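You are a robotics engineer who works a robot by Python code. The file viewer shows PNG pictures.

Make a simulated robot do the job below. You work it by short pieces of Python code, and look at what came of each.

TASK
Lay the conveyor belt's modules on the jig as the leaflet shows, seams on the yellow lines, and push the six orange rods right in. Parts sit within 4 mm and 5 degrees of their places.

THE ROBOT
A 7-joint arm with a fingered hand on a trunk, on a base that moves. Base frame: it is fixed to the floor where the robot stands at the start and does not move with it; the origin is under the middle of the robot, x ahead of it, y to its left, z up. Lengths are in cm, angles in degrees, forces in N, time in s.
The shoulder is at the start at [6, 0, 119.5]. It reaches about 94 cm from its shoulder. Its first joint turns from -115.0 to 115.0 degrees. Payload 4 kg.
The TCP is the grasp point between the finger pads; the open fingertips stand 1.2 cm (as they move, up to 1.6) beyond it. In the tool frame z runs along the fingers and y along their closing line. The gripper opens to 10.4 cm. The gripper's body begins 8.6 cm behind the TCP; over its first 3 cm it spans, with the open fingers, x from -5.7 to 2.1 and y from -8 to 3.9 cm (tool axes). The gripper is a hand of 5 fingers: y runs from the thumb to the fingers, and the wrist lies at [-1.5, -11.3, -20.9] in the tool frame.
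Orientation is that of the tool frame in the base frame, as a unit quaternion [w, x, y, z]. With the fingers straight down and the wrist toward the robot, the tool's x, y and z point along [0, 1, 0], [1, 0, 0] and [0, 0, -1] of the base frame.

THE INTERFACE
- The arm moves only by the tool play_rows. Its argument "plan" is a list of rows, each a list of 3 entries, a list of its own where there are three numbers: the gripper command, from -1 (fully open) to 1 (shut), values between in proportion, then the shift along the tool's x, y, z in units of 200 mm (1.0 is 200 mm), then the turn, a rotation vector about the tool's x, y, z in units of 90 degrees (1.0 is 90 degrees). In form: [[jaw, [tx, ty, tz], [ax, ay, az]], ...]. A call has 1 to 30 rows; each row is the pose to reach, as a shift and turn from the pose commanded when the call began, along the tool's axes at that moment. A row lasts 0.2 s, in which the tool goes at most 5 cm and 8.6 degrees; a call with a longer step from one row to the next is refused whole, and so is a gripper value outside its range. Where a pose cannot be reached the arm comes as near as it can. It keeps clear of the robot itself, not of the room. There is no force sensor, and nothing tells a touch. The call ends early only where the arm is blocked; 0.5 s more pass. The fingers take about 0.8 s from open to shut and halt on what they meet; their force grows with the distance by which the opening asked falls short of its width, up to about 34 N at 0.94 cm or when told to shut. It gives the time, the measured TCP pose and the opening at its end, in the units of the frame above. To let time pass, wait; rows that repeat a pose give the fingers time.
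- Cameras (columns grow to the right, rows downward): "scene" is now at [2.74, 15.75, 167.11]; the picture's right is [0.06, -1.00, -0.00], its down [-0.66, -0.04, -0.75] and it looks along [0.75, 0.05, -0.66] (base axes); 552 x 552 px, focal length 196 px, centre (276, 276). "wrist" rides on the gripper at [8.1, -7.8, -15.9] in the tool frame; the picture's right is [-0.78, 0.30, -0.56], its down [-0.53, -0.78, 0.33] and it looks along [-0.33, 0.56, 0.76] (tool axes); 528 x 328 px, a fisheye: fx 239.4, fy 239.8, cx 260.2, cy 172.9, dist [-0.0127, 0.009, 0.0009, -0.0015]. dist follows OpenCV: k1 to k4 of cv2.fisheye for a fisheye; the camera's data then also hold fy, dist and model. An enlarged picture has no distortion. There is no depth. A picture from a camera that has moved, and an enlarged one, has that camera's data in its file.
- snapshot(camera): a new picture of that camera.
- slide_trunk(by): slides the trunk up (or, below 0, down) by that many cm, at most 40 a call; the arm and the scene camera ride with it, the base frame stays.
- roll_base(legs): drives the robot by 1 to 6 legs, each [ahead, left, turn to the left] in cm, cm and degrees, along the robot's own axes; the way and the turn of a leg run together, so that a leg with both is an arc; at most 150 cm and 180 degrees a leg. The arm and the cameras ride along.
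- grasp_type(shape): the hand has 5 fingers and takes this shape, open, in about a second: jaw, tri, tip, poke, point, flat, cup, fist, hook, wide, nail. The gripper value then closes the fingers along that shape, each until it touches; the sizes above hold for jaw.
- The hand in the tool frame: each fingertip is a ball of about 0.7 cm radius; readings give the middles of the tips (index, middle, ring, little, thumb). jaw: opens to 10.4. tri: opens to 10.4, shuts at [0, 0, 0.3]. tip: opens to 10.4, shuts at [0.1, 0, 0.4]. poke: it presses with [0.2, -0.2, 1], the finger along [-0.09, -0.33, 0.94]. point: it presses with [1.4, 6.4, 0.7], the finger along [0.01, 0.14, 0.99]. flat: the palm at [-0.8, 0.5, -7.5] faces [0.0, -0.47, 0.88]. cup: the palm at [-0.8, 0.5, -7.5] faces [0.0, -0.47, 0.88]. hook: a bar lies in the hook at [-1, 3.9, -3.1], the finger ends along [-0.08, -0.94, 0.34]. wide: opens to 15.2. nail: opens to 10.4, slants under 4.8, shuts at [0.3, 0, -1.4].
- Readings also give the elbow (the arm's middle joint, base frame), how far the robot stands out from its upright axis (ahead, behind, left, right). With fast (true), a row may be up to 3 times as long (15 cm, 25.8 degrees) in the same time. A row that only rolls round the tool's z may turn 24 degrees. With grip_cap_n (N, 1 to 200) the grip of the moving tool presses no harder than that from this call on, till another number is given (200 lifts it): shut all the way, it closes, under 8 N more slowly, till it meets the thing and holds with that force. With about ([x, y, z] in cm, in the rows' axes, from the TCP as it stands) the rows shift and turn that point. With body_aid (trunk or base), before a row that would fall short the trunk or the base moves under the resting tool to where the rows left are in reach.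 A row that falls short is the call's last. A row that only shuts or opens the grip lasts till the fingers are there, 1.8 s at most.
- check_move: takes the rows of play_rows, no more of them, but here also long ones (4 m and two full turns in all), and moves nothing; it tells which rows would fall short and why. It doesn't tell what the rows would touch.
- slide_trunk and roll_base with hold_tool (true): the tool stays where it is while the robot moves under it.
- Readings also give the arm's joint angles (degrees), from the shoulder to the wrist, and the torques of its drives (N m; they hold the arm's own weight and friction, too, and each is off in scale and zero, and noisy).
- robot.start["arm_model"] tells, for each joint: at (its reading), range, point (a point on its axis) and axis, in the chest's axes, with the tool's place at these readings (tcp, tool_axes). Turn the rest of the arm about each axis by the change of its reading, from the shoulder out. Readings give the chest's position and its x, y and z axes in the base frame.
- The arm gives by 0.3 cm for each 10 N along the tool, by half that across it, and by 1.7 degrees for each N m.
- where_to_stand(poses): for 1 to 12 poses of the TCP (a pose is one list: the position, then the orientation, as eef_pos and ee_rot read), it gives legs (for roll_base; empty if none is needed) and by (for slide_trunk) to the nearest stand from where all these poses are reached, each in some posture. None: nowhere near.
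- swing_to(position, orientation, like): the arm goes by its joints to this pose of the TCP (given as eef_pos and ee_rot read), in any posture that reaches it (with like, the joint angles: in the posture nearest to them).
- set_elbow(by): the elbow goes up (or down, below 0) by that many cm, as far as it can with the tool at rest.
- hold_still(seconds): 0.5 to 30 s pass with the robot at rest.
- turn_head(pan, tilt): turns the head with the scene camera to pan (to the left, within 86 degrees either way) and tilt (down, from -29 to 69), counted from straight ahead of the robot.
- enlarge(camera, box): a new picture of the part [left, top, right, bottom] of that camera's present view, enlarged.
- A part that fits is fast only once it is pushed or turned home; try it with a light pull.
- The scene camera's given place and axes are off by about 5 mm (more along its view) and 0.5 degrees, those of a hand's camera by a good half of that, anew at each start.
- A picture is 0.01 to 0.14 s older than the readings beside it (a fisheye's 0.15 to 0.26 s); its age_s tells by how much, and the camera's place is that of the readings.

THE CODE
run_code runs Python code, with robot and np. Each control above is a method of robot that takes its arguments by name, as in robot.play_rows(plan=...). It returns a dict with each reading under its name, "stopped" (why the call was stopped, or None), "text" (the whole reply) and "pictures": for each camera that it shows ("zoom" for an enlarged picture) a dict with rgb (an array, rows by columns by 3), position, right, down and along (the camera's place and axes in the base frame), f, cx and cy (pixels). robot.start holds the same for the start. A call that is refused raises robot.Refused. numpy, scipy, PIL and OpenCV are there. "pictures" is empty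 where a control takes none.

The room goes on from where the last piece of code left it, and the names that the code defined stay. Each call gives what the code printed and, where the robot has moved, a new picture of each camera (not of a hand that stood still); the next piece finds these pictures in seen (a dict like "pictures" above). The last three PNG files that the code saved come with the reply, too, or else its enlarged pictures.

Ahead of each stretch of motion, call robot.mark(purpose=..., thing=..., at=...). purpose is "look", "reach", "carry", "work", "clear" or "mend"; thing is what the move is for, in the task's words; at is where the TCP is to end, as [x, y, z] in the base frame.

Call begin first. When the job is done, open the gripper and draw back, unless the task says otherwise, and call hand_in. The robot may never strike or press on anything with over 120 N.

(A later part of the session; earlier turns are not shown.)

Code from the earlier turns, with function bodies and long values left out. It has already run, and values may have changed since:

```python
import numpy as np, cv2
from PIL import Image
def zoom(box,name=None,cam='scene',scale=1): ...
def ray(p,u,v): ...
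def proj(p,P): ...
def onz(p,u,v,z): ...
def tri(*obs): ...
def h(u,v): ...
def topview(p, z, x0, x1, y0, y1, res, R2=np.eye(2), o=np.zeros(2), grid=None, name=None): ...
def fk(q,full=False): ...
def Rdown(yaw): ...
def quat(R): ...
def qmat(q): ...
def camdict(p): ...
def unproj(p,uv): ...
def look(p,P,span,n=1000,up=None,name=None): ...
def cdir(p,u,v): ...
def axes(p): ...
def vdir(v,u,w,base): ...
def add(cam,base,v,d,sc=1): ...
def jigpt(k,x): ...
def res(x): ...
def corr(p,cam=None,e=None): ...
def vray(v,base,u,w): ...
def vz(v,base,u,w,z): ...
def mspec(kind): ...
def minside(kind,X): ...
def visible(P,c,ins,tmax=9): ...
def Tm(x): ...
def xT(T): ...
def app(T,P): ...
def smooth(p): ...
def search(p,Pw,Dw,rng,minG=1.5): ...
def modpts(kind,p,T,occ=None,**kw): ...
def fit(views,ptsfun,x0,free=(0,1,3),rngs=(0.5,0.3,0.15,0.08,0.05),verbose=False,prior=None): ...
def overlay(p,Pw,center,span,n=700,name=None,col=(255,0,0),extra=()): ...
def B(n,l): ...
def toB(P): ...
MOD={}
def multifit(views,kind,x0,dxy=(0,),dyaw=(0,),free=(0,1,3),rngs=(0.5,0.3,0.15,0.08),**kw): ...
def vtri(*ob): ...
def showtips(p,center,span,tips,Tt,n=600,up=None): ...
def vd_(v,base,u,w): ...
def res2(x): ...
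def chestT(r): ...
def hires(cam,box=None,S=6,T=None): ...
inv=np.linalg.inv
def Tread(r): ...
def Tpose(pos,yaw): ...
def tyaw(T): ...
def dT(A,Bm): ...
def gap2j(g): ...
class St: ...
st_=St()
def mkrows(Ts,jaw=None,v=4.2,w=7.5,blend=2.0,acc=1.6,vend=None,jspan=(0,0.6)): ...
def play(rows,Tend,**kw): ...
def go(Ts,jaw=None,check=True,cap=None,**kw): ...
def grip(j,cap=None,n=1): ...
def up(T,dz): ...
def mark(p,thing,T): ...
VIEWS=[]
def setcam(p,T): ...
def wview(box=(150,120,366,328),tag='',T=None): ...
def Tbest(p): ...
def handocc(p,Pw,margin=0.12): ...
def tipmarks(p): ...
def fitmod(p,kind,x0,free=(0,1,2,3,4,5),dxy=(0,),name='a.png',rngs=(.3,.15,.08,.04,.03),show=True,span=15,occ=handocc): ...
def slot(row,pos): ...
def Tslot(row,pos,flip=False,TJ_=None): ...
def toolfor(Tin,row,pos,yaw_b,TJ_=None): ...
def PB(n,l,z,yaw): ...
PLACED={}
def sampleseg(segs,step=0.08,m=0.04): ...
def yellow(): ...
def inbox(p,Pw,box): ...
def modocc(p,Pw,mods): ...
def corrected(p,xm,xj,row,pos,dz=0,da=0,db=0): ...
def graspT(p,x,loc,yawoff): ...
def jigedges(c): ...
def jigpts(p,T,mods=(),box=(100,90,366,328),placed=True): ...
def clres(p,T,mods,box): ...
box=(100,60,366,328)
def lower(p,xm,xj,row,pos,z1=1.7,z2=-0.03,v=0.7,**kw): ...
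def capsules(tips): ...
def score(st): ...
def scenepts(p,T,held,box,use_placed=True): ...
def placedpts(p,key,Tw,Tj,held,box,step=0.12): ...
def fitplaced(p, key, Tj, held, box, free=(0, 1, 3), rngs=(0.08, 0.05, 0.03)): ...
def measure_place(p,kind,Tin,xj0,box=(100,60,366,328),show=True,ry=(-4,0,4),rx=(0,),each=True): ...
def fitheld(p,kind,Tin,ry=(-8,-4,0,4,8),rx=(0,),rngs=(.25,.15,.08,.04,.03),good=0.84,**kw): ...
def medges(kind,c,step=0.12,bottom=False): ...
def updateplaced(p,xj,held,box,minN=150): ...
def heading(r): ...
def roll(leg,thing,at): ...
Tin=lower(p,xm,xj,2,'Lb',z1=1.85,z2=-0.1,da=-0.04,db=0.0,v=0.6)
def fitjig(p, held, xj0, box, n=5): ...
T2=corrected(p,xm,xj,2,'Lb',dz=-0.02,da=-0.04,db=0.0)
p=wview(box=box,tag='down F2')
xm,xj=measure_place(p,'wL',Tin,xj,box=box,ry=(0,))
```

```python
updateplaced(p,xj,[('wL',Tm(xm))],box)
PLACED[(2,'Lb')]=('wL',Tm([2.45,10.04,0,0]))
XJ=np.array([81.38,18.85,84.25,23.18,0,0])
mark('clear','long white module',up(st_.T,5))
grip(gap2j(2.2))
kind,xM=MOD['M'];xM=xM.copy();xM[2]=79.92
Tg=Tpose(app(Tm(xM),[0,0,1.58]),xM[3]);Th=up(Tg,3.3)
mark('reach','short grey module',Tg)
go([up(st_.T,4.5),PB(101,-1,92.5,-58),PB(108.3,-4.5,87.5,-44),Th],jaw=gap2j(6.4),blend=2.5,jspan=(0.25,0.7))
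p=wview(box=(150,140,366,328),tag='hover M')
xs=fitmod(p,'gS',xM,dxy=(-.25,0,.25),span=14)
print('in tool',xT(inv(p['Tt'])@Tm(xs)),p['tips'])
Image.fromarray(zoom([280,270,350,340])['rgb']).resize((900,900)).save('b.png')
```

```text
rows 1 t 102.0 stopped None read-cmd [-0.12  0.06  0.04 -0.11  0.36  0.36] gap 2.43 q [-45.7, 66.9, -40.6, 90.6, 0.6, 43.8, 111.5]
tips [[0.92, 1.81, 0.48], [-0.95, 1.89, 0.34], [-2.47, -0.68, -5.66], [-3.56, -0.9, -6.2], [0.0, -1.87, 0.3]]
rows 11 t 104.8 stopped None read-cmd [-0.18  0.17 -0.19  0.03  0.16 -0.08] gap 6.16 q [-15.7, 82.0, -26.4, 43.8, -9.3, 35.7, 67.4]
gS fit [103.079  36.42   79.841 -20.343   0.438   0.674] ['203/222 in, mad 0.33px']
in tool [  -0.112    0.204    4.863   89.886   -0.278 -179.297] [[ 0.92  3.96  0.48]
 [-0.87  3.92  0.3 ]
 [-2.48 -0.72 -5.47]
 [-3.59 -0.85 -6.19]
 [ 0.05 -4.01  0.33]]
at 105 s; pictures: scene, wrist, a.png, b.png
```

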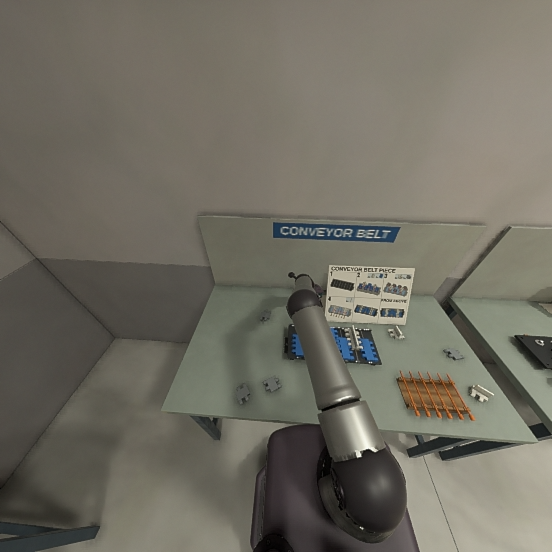

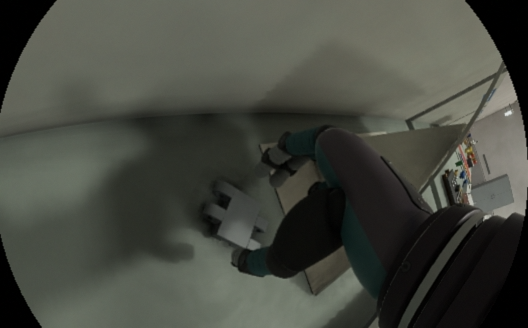

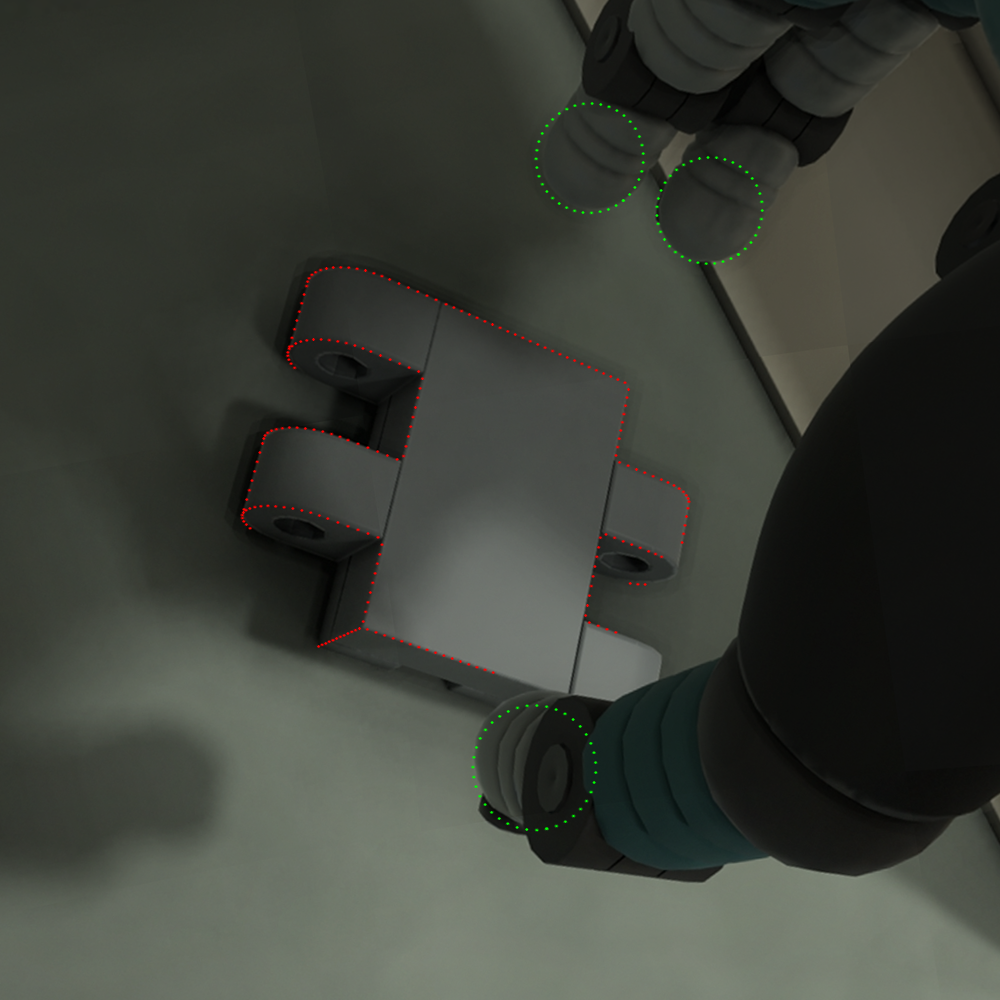

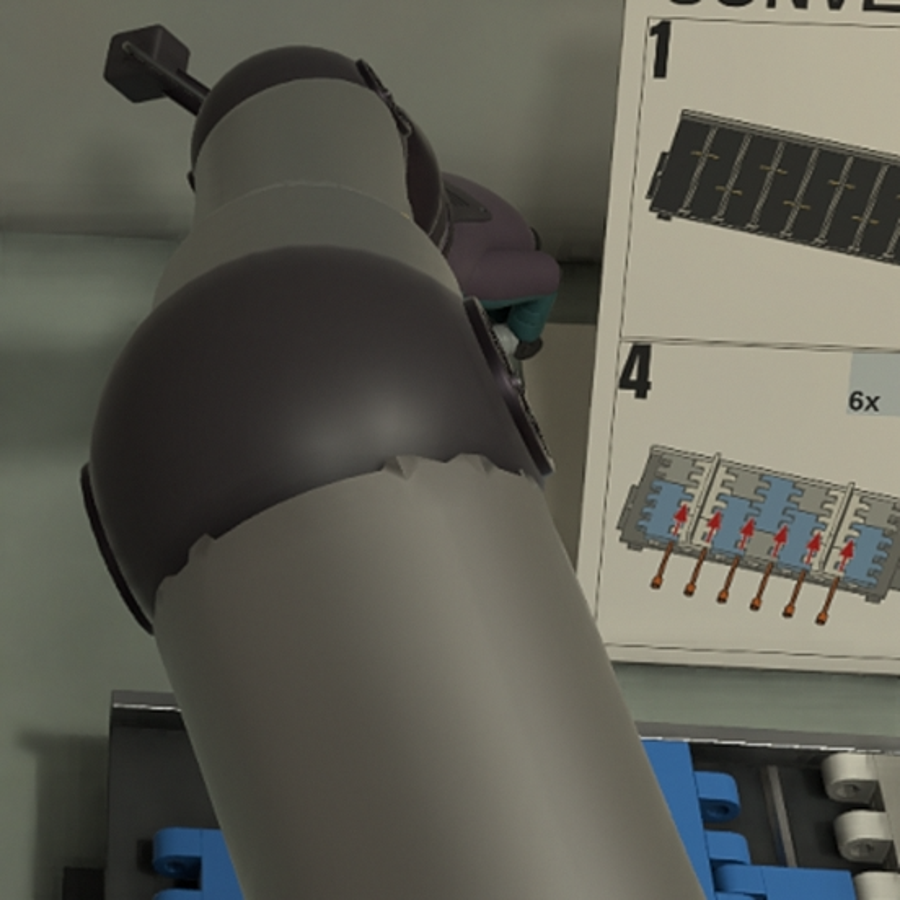

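```python
Tg,Tin=graspT(p,xs,[0,0,1.52],0);print(dT(st_.T,Tg))
go(Tg,v=1.6,jaw=gap2j(5.9),jspan=(0,1))
sb=(180,150,324,294)
p=wview(box=sb,tag='pre M')
xs=fitheld(p,'gS',Tin,ry=(0,));print('in tool',xT(inv(p['Tt'])@Tm(xs)),p['tips'])
overlay(p,app(Tm(xs),modpts('gS',p,Tm(xs),occ=handocc)[0]),xs[:3]+[0,0,1.5],12,900,'a.png',extra=[(tipmarks(p),(0,255,0))]);
```

```text
[ 0.138 -0.174 -3.344  0.     0.     0.076]
rows 3 t 105.8 stopped None read-cmd [-0.03  0.08 -0.18 -0.1   0.35  0.2 ] gap 5.91 q [-14.9, 86.6, -26.7, 40.3, -9.2, 34.9, 68.4]
gS held [103.094  36.38   79.705 -19.861  -0.003   0.666] ['149/185 in, mad 0.32px']
in tool [  -0.007   -0.051    1.663   89.752    0.295 -179.119] [[ 0.79  3.73  0.45]
 [-0.93  3.66  0.38]
 [-2.48 -0.72 -5.47]
 [-3.59 -0.85 -6.19]
 [ 0.01 -3.84  0.32]]
at 106 s; pictures: scene, wrist, a.png
```

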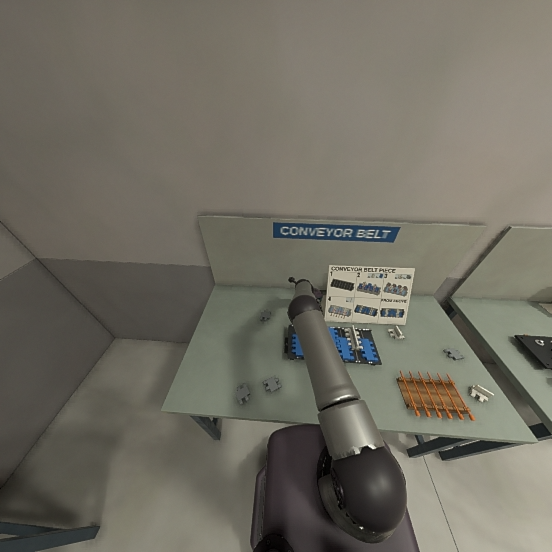

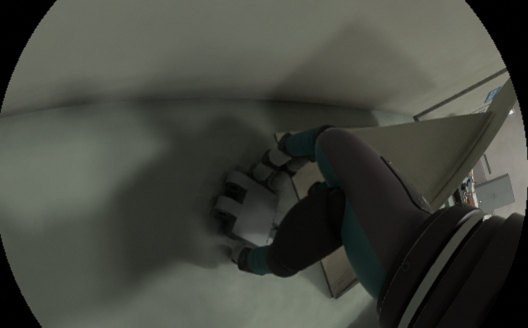

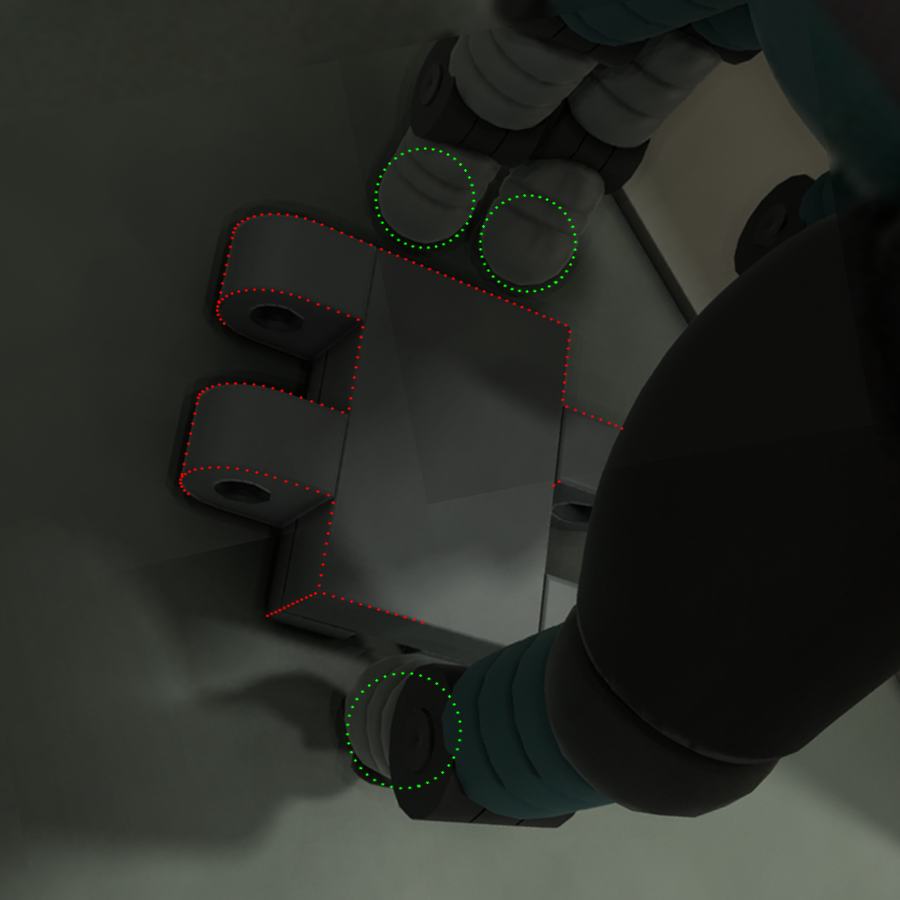

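```python
r=grip(1,cap=9)
p=wview(box=sb,tag='grip M')
xs=fitheld(p,'gS',Tm([0,-0.05,1.63,89.8,0,-179.5]),ry=(0,));Tin=inv(p['Tt'])@Tm(xs);print('in tool',xT(Tin),p['tips'])
overlay(p,app(Tm(xs),modpts('gS',p,Tm(xs),occ=handocc)[0]),xs[:3]+[0,0,1.5],12,900,'a.png',extra=[(tipmarks(p),(0,255,0))]);
```

```text
rows 1 t 107.1 stopped None read-cmd [-0.03  0.1  -0.18 -0.1   0.35  0.51] gap 4.52 q [-14.9, 86.5, -26.6, 40.3, -9.2, 34.8, 68.3]
tips [[0.81, 3.05, 0.39], [-0.91, 2.89, 0.43], [-2.44, -0.65, -5.77], [-3.59, -0.74, -6.46], [-0.05, -2.97, 0.29]]
gS held [103.225  36.434  79.914 -20.019  -0.244   0.626] ['131/159 in, mad 0.31px']
in tool [   0.078    0.056    1.454   90.23     0.535 -179.158] [[ 0.81  3.05  0.39]
 [-0.91  2.89  0.43]
 [-2.44 -0.65 -5.77]
 [-3.59 -0.74 -6.46]
 [-0.05 -2.97  0.29]]
at 107 s; pictures: scene, wrist, a.png
```

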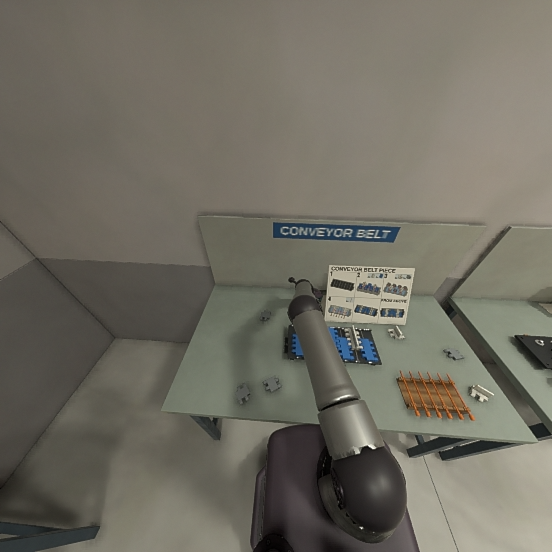

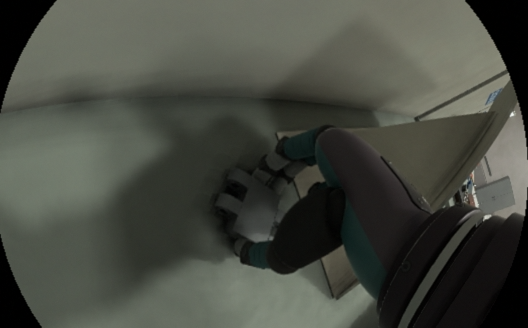

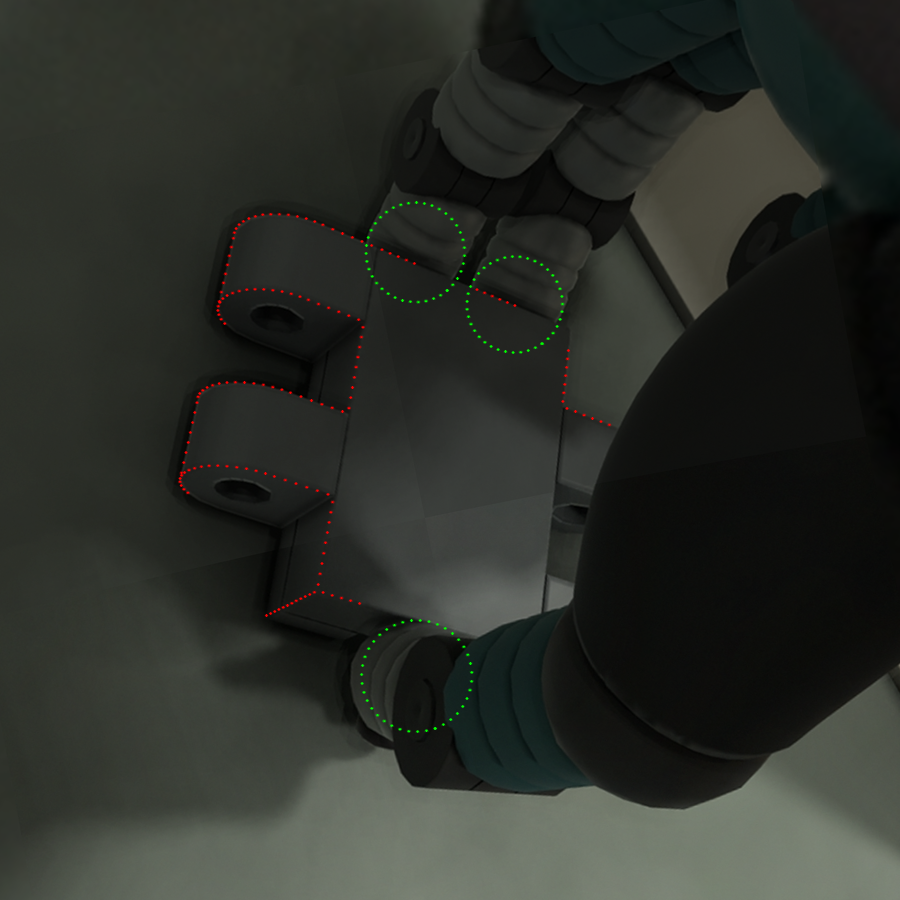

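```python
Tin=Tm([0.04,0.0,1.55,90,0.2,-179.4])
Tp=toolfor(Tin,1,'Sb',0,Tm(XJ));Th=up(Tp,2.2)
mark('carry','short grey module',up(Tp,1.1))
r=go([up(st_.T,2.5),PB(107.5,-3.5,87.5,-42),PB(98,0,93,-18),up(Th,4.5),Th],blend=2.5)
p=wview(box=box,tag='hover place M')
xm,xj=measure_place(p,'gS',Tin,XJ,box=box,ry=(-3,0,3));print(p['tips'])
overlay(p,app(Tm(xm),modpts('gS',p,Tm(xm),occ=handocc)[0]),xm[:3]+[0,0,1],11,1000,'b.png');
```

```text
rows 11 t 109.9 stopped None read-cmd [0.   0.01 0.17 0.18 0.21 0.08] gap 4.4 q [-27.3, 52.9, -22.4, 108.1, -22.3, -15.6, 43.0]
gS held [80.053 34.682 86.689 22.861  0.676  0.729] ['141/161 in, mad 0.47px']
jig [81.496 18.926 84.373 23.159  0.235  0.22 ] ['351/405 in, mad 0.59px']
module in jig [ 4.86  15.062  2.277 -0.3    0.44   0.51 ] in tool [   0.103    0.01     1.396   90.392   -0.358 -178.921]
   (4, 'Lb') [-0.02 -0.06  0.    0.11] ['143/148 in, mad 0.51px']
   (3, 'Lf') [-0.04  0.01  0.    0.41] ['132/136 in, mad 0.36px']
   (1, 'Lf') [-0.05  0.02  0.    0.08] ['290/334 in, mad 0.57px']
   (2, 'Lb') [-0.05  0.05  0.    0.21] ['163/188 in, mad 0.50px']
[[ 0.8   2.9   0.47]
 [-0.91  2.89  0.43]
 [-2.46 -0.45 -6.59]
 [-3.67 -0.63 -7.07]
 [-0.02 -3.1   0.28]]
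at 110 s; pictures: scene, wrist, a.png, b.png
```

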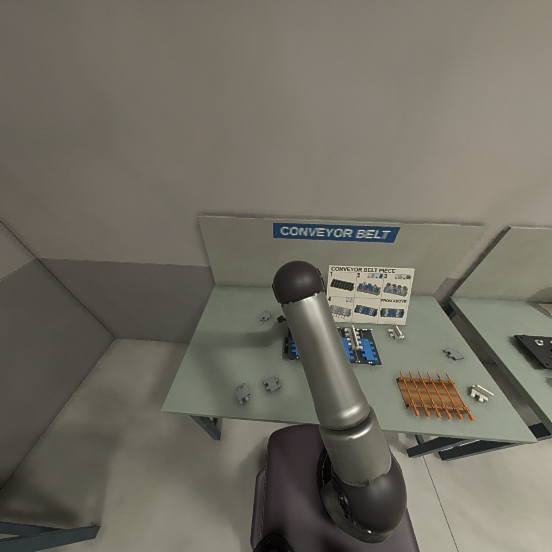

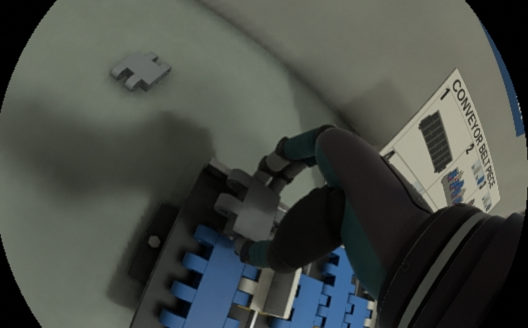

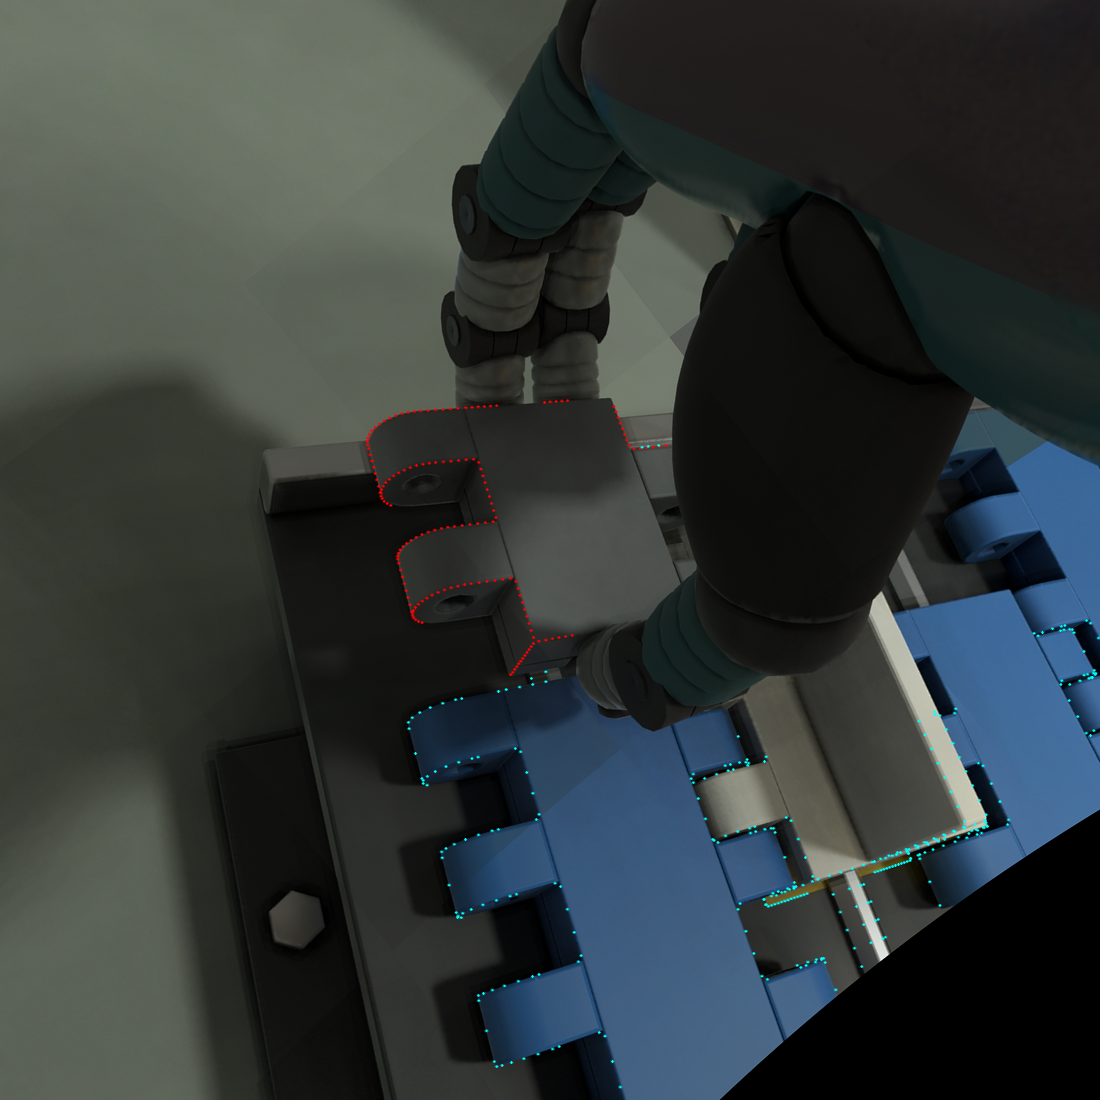

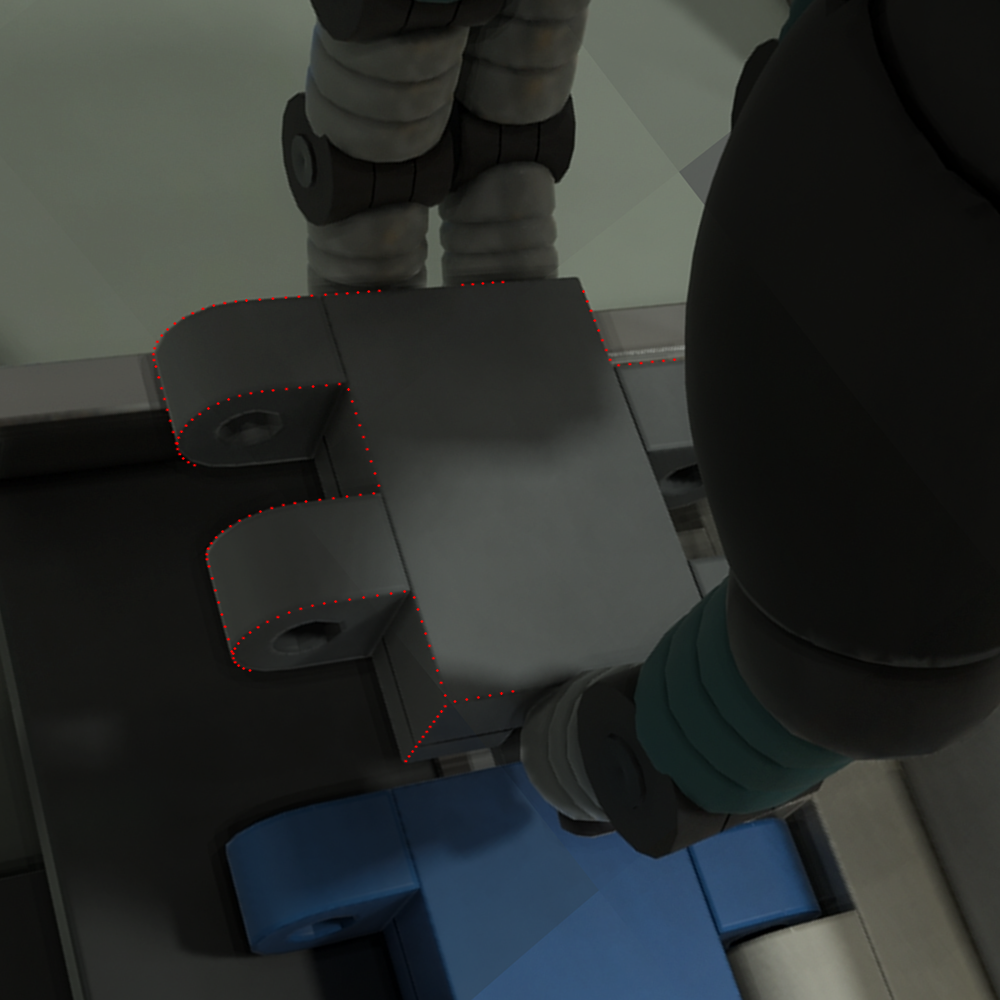

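```python
Tin=lower(p,xm,xj,1,'Sb',z1=1.9,z2=1.12,da=-0.03,db=0.02,v=0.4)
p=wview(box=box,tag='down M')
xm,xj=measure_place(p,'gS',Tin,xj,box=box,ry=(-2,0,2))
overlay(p,app(Tm(xm),modpts('gS',p,Tm(xm),occ=handocc)[0]),xm[:3]+[0,0,1],11,1000,'b.png');
```

```text
corr [ 0.102  0.01  -1.157 -0.298 -0.603  0.303]
rows 3 t 110.8 stopped None read-cmd [ 0.06 -0.03  0.41  0.1   0.24  0.35] gap 4.39 q [-28.0, 54.7, -23.2, 107.5, -21.4, -16.8, 42.5]
gS held [80.184 34.663 85.649 23.389  0.288  0.412] ['145/159 in, mad 0.44px']
jig [81.472 18.892 84.238 23.179  0.319  0.194] ['357/405 in, mad 0.58px']
module in jig [ 5.016 15.01   1.389  0.21  -0.03   0.217] in tool [   0.109   -0.001    1.396   90.433   -0.349 -178.666]
   (4, 'Lb') [-0.02 -0.06  0.    0.1 ] ['133/138 in, mad 0.46px']
   (5, 'Lf') [-0.07 -0.09  0.    0.55] ['59/60 in, mad 0.22px']
   (3, 'Lf') [-0.04  0.01  0.    0.37] ['107/109 in, mad 0.36px']
   (1, 'Lf') [-0.05  0.02  0.    0.09] ['279/320 in, mad 0.59px']
   (2, 'Lb') [-0.05  0.05  0.    0.19] ['160/192 in, mad 0.63px']
at 111 s; pictures: scene, wrist, a.png, b.png
```

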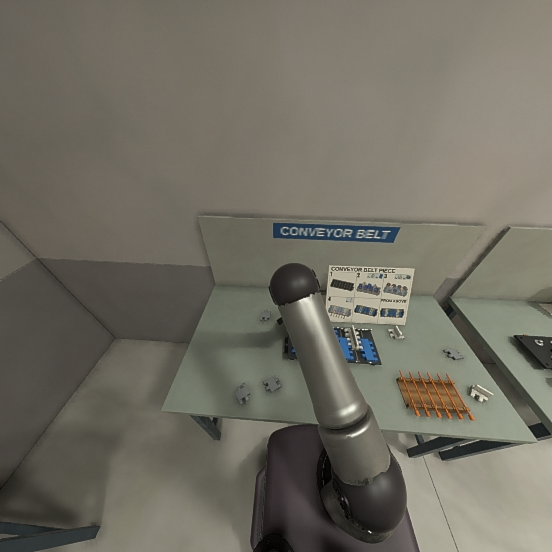

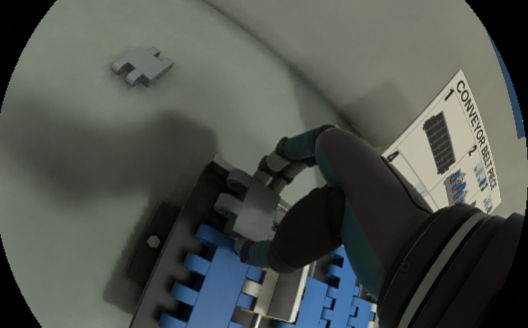

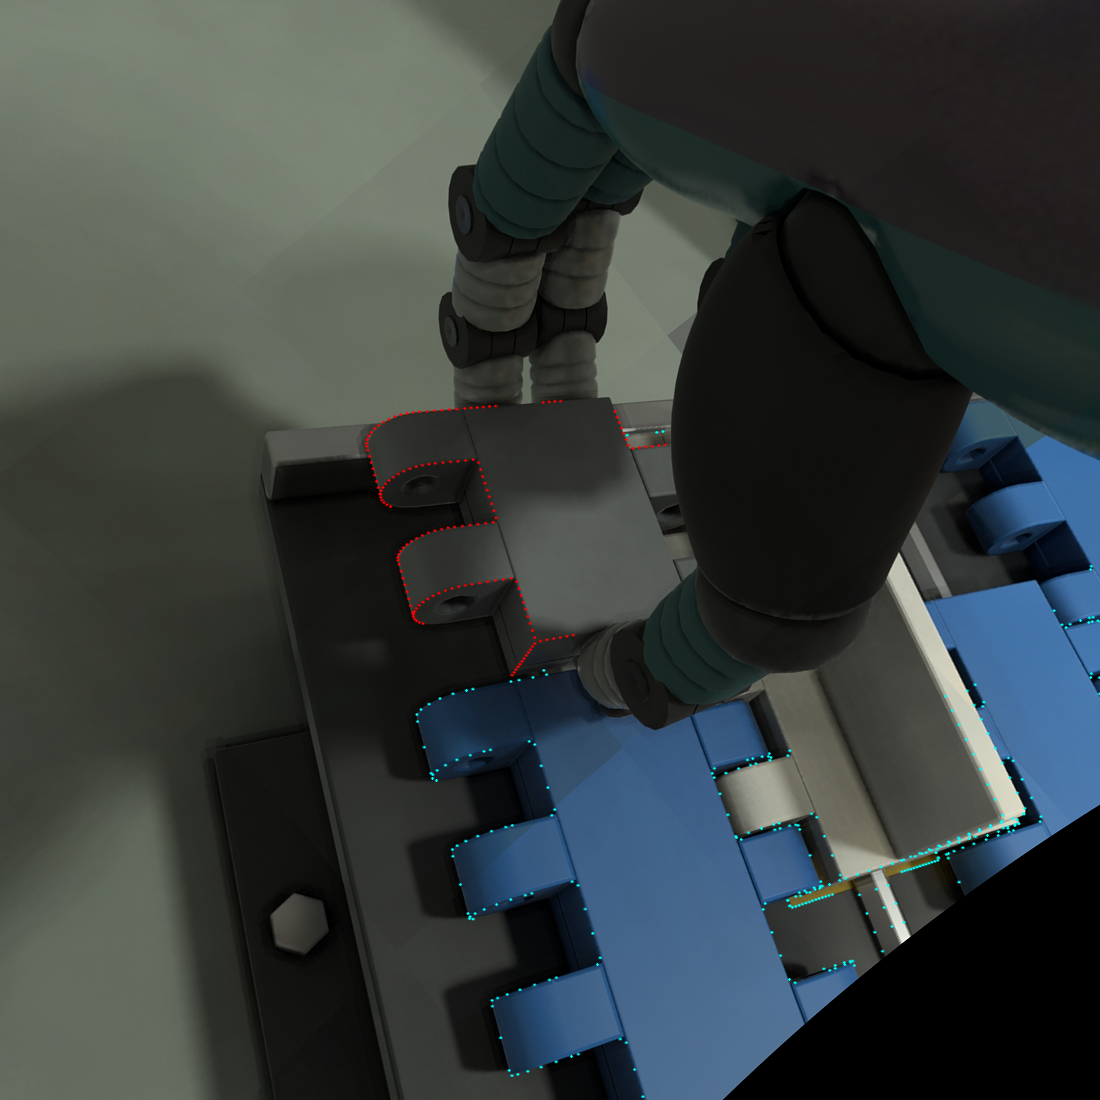

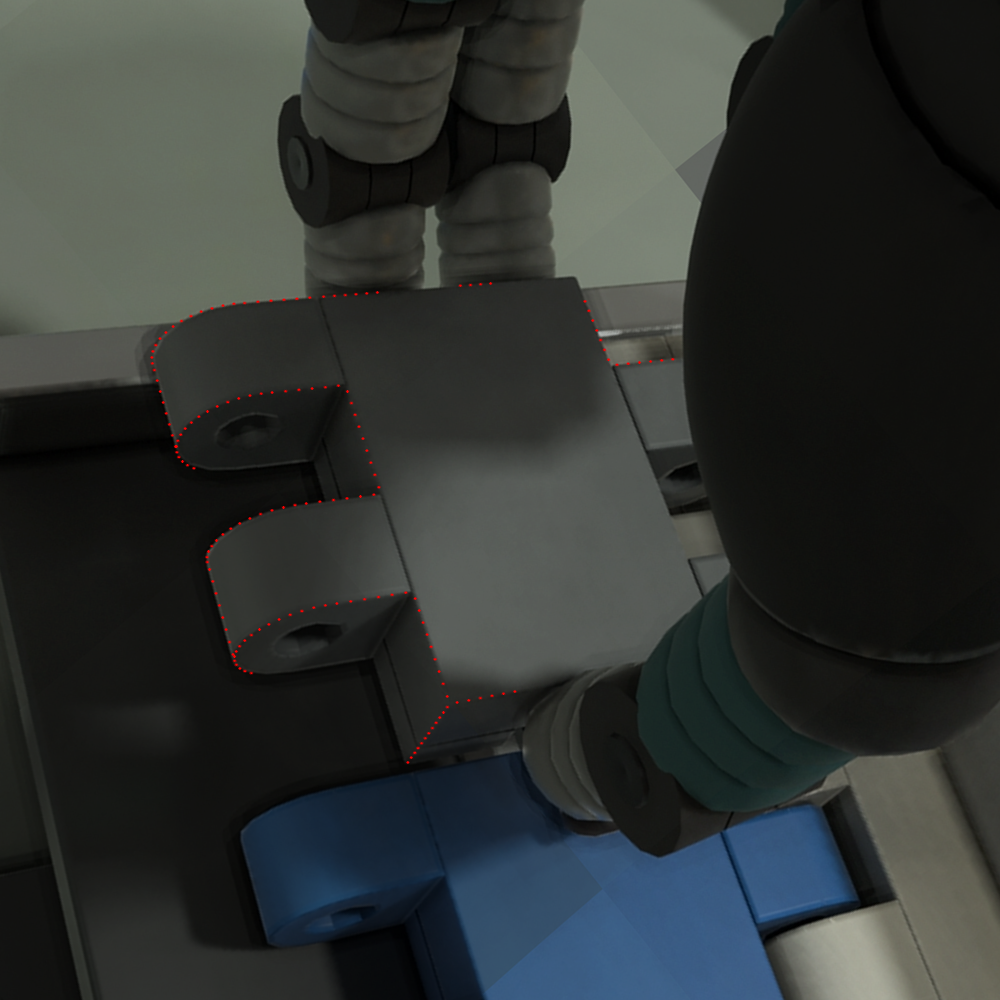

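```python
def release_ease(gap,dz):
    j=gap2j(gap);T=up(st_.T,dz);d=(inv(st_.T)@T)[:3,3]/20
    rows=[[st_.j,[float(a) for a in d],[0,0,0]]]+[[j,[float(a) for a in d],[0,0,0]]]*2
    return play(rows,T)
mark('clear','short grey module',up(st_.T,4))
r=release_ease(5.8,0.2)
p=wview(box=box,tag='rel M')
PLACED[(1,'Sb')]=('gS',Tm([5.0,15.0,0,0]))
def check(p,key,xj0,box=box,span=12,z0=(0,)):
    keep=PLACED.pop(key);xj=fitjig(p,[(keep[0],Tm(xj0)@keep[1])],xj0,box);PLACED[key]=keep;best=None
    for z in z0:
        x0=xT(keep[1]);x0[2]=z;PLACED[key]=(keep[0],Tm(x0))
        x_,s_=fitplaced(p,key,Tm(xj),[],box,free=range(6),rngs=(.2,.12,.08,.05,.03))
        if x_ is not None and (best is None or score(s_)>best[0]): best=(score(s_),x_,s_)
    PLACED[key]=keep
    print(key,best[1]-np.r_[slot(*key),0,0,0],best[2])
    T=Tm(xj)@Tm(best[1]);overlay(p,app(T,placedpts(p,key,T,Tm(xj),[],box)[0]),T[:3,3]+[0,0,1],span,1000,'a.png')
    return best[1],xj
x_,xj=check(p,(1,'Sb'),xj,z0=(0,0.3))
```

```text
rows 3 t 112.5 stopped None read-cmd [ 0.05 -0.03  0.23  0.01  0.31  0.35] gap 6.36 q [-28.0, 54.5, -23.2, 107.6, -21.4, -16.8, 42.5]
jig [81.469 18.885 84.424 23.202  0.269  0.117] ['331/391 in, mad 0.57px']
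(1, 'Sb') [ 0.065 -0.045 -0.043  0.384 -0.92   0.746] ['174/184 in, mad 0.36px']
at 113 s; pictures: scene, wrist, a.png
```

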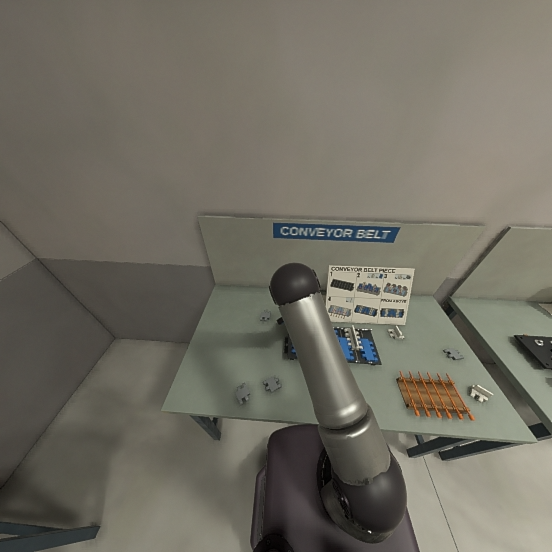

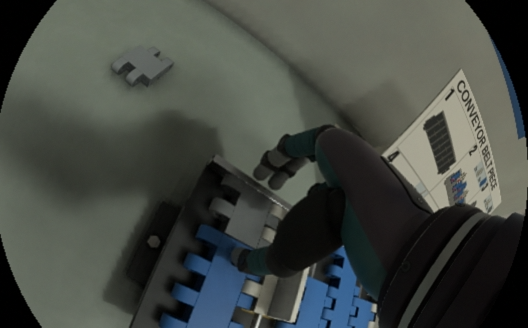

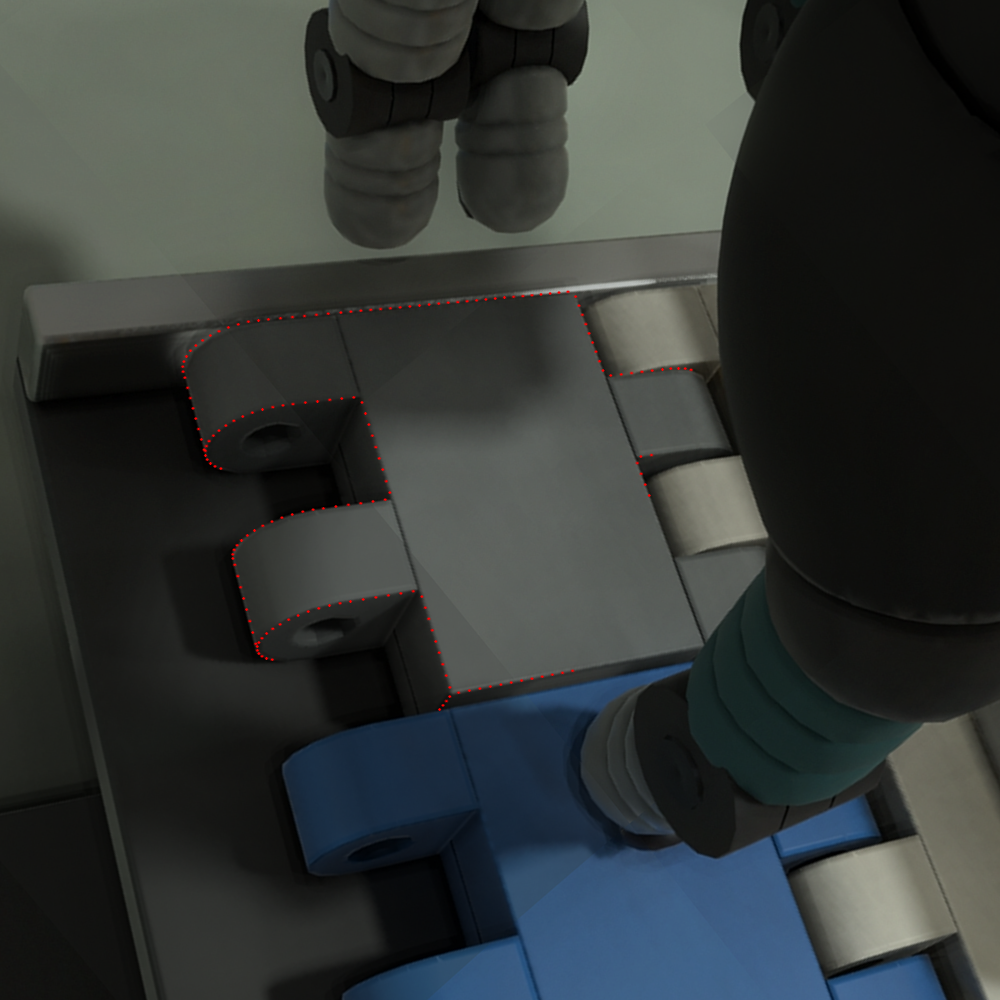

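```python
PLACED[(1,'Sb')]=('gS',Tm([5.04,14.98,0,0.2]))
kind,xL=MOD['L'];xL=xL.copy();xL[2]=79.9
Tg=Tpose(app(Tm(xL),[0,0,1.65]),xL[3]);Th=up(Tg,3.0)
mark('reach','short grey module',Tg)
go([up(st_.T,4.5),PB(96,14,90.5,72),up(Th,2),Th],jaw=gap2j(6.2),blend=2.5,jspan=(0.25,0.7))
hb=(170,150,330,310)
p=wview(box=hb,tag='hover L')
def locate(p,kind,x0,span=14):
    xs,s_=multifit([p],kind,x0,dxy=(-.25,0,.25),rngs=(.3,.15,.08),occ=handocc)
    best=None
    d=xs[:3]-p['position'];d/=np.linalg.norm(d)
    for dd in(-.3,-.15,0,.15,.3):
        x_=xs.copy();x_[:3]+=d*dd
        x_,s_=fit([p],lambda p,T:modpts(kind,p,T,occ=handocc),x_,free=range(6),rngs=(.08,.05,.04,.03))
        if best is None or score(s_)>best[0]: best=(score(s_),x_,s_)
    xs=best[1];print(kind,xs,best[2],'in tool',xT(inv(p['Tt'])@Tm(xs)))
    overlay(p,app(Tm(xs),modpts(kind,p,Tm(xs),occ=handocc)[0]),xs[:3]+[0,0,1.5],span,800,'a.png',extra=[(tipmarks(p),(0,255,0))]);return xs
xs=locate(p,'gS',xL)
```

```text
rows 16 t 116.3 stopped None read-cmd [-0.12 -0.07 -0.12  0.08  0.24  0.33] gap 6.16 q [9.4, 97.9, 77.9, 42.9, -51.8, 56.0, -66.0]
gS [ 83.432  55.08   79.953 107.6     1.713  -1.545] ['183/207 in, mad 0.45px'] in tool [ -0.132   0.038   4.537  91.52   -1.859 178.244]
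at 116 s; pictures: scene, wrist, a.png
```

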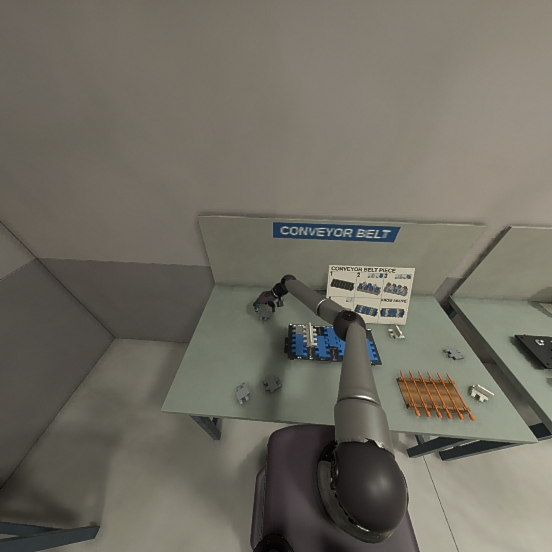

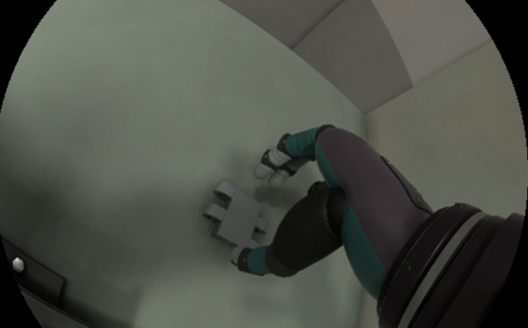

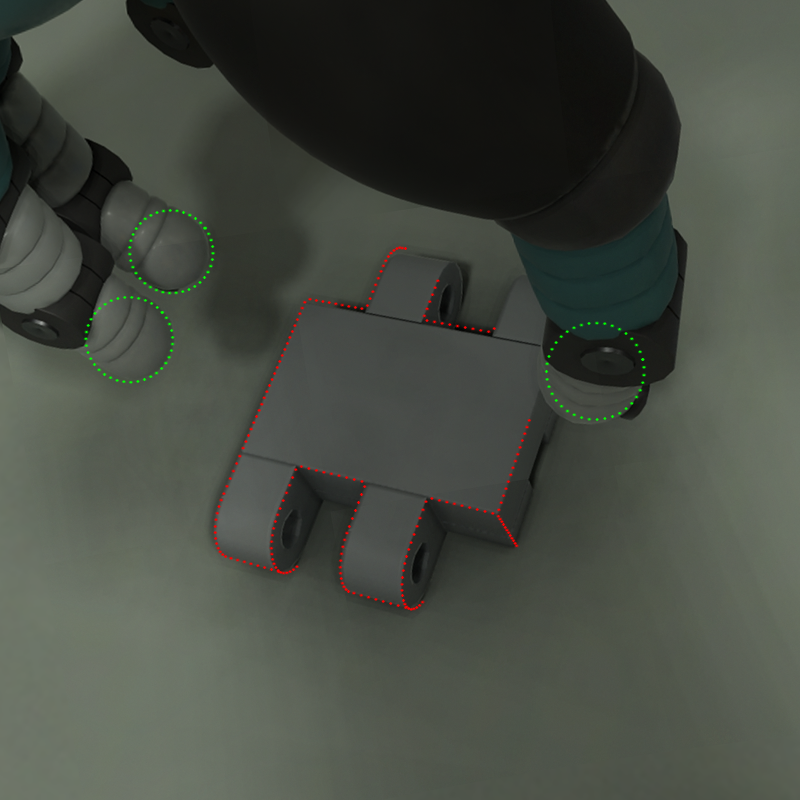

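```python
def locate(p,kind,x0,span=14):
    x0=np.array(x0,float);x0[4:]=0
    xs,s_=multifit([p],kind,x0,dxy=(-.25,0,.25),rngs=(.3,.15,.08),occ=handocc)
    best=None
    d=xs[:3]-p['position'];d/=np.linalg.norm(d)
    for dd in(-.4,-.25,-.12,0,.12,.25,.4):
      for dy in(-.7,.7):
        x_=xs.copy();x_[:3]+=d*dd;x_[3]+=dy
        x_,s_=fit([p],lambda p,T:modpts(kind,p,T,occ=handocc),x_,free=range(4),rngs=(.08,.05,.04,.03))
        if best is None or score(s_)>best[0]: best=(score(s_),x_,s_)
    xs=best[1];print(kind,xs,best[2],'in tool',xT(inv(p['Tt'])@Tm(xs)))
    overlay(p,app(Tm(xs),modpts(kind,p,Tm(xs),occ=handocc)[0]),xs[:3]+[0,0,1.5],span,1000,'a.png',extra=[(tipmarks(p),(0,255,0))]);return xs
xs=locate(p,'gS',xL,span=11)
```

```text
gS [ 83.417  55.263  79.645 108.283   0.      0.   ] ['188/210 in, mad 0.51px'] in tool [ -0.179   0.214   4.845  90.83   -0.148 179.791]
at 116 s; pictures: a.png
```

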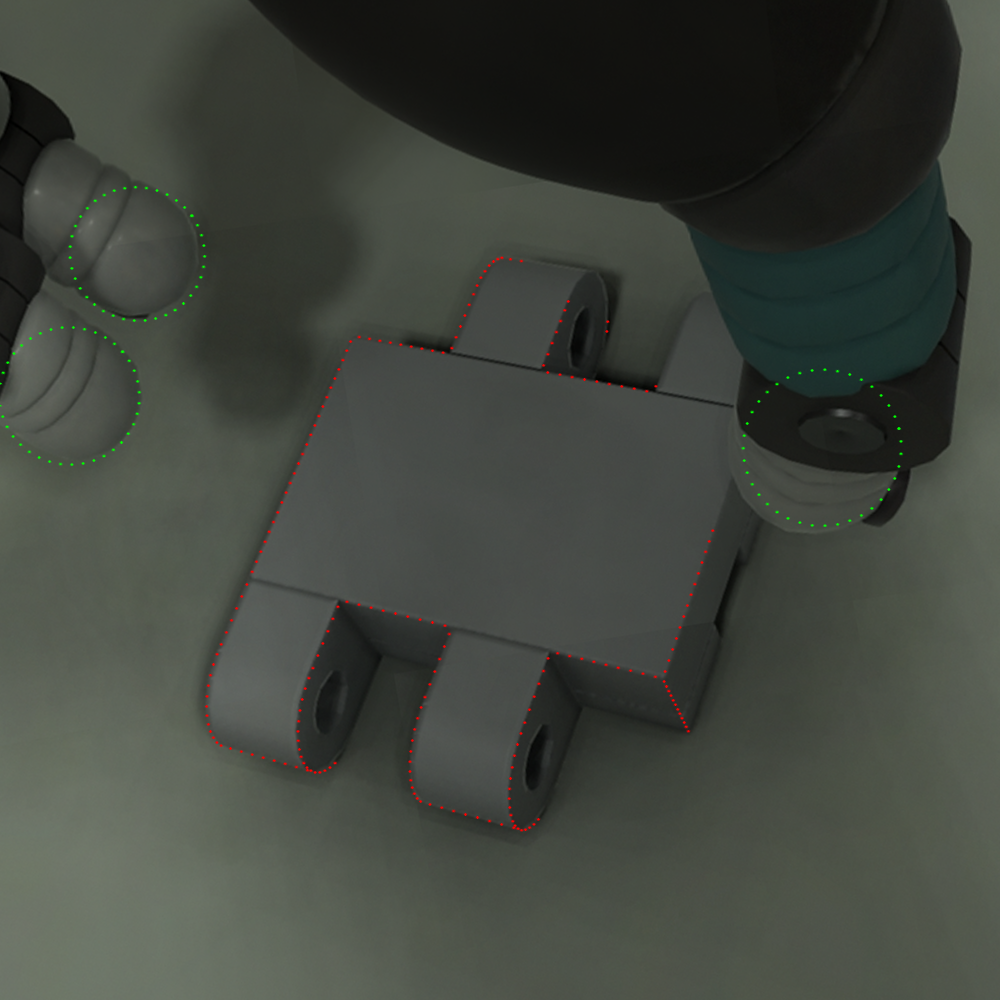

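```python
_search0=search
def search(p,Pw,Dw,rng,minG=1.0):
    L=np.linalg.norm(Dw,axis=1);isl=L>1.5;Dn=Dw/L[:,None]
    q,n,ok,b=_search0(p,Pw,Dn,rng,minG)
    if isl.any():
        uv=proj(p,Pw[isl]);nn=n[isl];t=np.stack([nn[:,1],-nn[:,0]],1);ss=np.arange(-rng-2,rng+2.01,0.5);im=smooth(p);acc=0
        for o in(-3,-1.5,0,1.5,3):
            X=(uv[:,None]+nn[:,None]*ss[None,:,None]+t[:,None]*o).astype(np.float32)
            acc=acc+cv2.remap(im,X[...,0],X[...,1],cv2.INTER_LINEAR,borderMode=cv2.BORDER_REPLICATE).mean(2)/5
        g=acc[:,8:]+acc[:,:-8]-2*acc[:,4:-4];s2=ss[4:-4]
        k=np.clip((g*np.exp(-.5*(s2/rng)**2)).argmax(1),1,len(s2)-2);i=np.arange(len(k));a,bb,c=g[i,k-1],g[i,k],g[i,k+1]
        off=s2[k]+0.5*np.clip(0.5*(a-c)/np.minimum(a-2*bb+c,-1e-6),-.5,.5)
        q[isl]=uv+nn*off[:,None];ok[isl]=bb>1.5
    return q,n,ok,b
_med1=medges
USE=dict(crease=True)
def medges(kind,c,step=0.12,bottom=False):
    P,D=_med1(kind,c,step,bottom);hl,ks,fl=mspec(kind)
    if USE['crease']:
        S=[((uc-.5,s*1.6,1.6),(uc+.5,s*1.6,1.6)) for uc,s in ks]
        P2,D2=sampleseg(S,step*.6);P=np.vstack([P,P2]);D=np.vstack([D,2*D2])
    return P,D
def capsules(tips):
    t=tips[4];g=-t[1];j=t+[0.05,-0.1+(5.9-g)*-0.12,-2.2]
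    C=[(t+[0,0,-.1],t+[0.05,-0.1,-1.2],0.8),(t+[0.05,-0.1,-1.4],j,0.95),(j,np.array([0.1,-(2.9+g*.42),-5.2]),1.05),(np.array([0.0,-(2.9+g*.40),-5.9]),np.array([0,-3.5,-9.5]),1.85)]
    for k in(0,1):
        f=tips[k];C+=[(f,f+[0,0.35+(5.9-f[1])*.17,-2.0],0.75),(f+[0,0.35+(5.9-f[1])*.17,-2.0],np.array([f[0],3.3+f[1]*.45,-4.5]),0.95),(np.array([f[0],3.3+f[1]*.45,-4.5]),np.array([f[0],2.6,-8.6]),1.2)]
    C+=[(np.array([0,2,-9.]),np.array([-0.5,-4,-12.]),2.6)]
    return C
def V(tag):
    v=dict([v for v in VIEWS if v['tag']==tag][-1]);smooth(v);return v
for cr in(False,True):
    USE['crease']=cr
    for tag in['pre M','grip M','hover place M','down M']:
        v=V(tag);x_=fitheld(v,'gS',Tm([0.07,0,1.48,90.2,0,-179.2]),ry=(0,),good=0.9);print(cr,tag,xT(inv(v['Tt'])@Tm(x_)))
    xs=locate(p,'gS',xL,span=11)
```

```text
gS held [103.088  36.387  79.717 -19.829   0.087   0.784] ['172/212 in, mad 0.28px']
False pre M [  -0.002   -0.059    1.651   89.72     0.205 -179.001]
gS held [103.207  36.45   79.944 -20.026   0.075   0.634] ['157/189 in, mad 0.34px']
False grip M [   0.087    0.033    1.423   90.236    0.215 -179.15 ]
gS held [80.072 34.681 86.667 22.868  0.521  0.666] ['162/185 in, mad 0.48px']
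False hover place M [   0.095    0.027    1.418   90.386   -0.203 -178.984]
gS held [80.197 34.662 85.635 23.384  0.179  0.342] ['165/185 in, mad 0.40px']
False down M [   0.103    0.01     1.41    90.44    -0.24  -178.736]
gS [ 83.415  55.25   79.665 108.268   0.      0.   ] ['214/239 in, mad 0.55px'] in tool [ -0.172   0.203   4.825  90.845  -0.148 179.791]
gS held [103.083  36.389  79.727 -19.86    0.122   0.849] ['210/251 in, mad 0.40px']
True pre M [  -0.002   -0.065    1.642   89.75     0.17  -178.937]
gS held [103.184  36.471  79.987 -20.      0.309   0.831] ['195/229 in, mad 0.48px']
True grip M [   0.098    0.005    1.38    90.209   -0.019 -178.953]
gS held [80.049 34.679 86.698 22.844  0.673  0.73 ] ['202/226 in, mad 0.58px']
True hover place M [   0.102    0.006    1.386   90.409   -0.356 -178.92 ]
gS held [80.181 34.66  85.658 23.317  0.279  0.337] ['200/224 in, mad 0.51px']
True down M [   0.108   -0.006    1.387   90.506   -0.341 -178.742]
gS [ 83.411  55.241  79.681 108.312   0.      0.   ] ['254/283 in, mad 0.39px'] in tool [ -0.166   0.195   4.809  90.801  -0.148 179.791]
at 116 s; pictures: a.png
```

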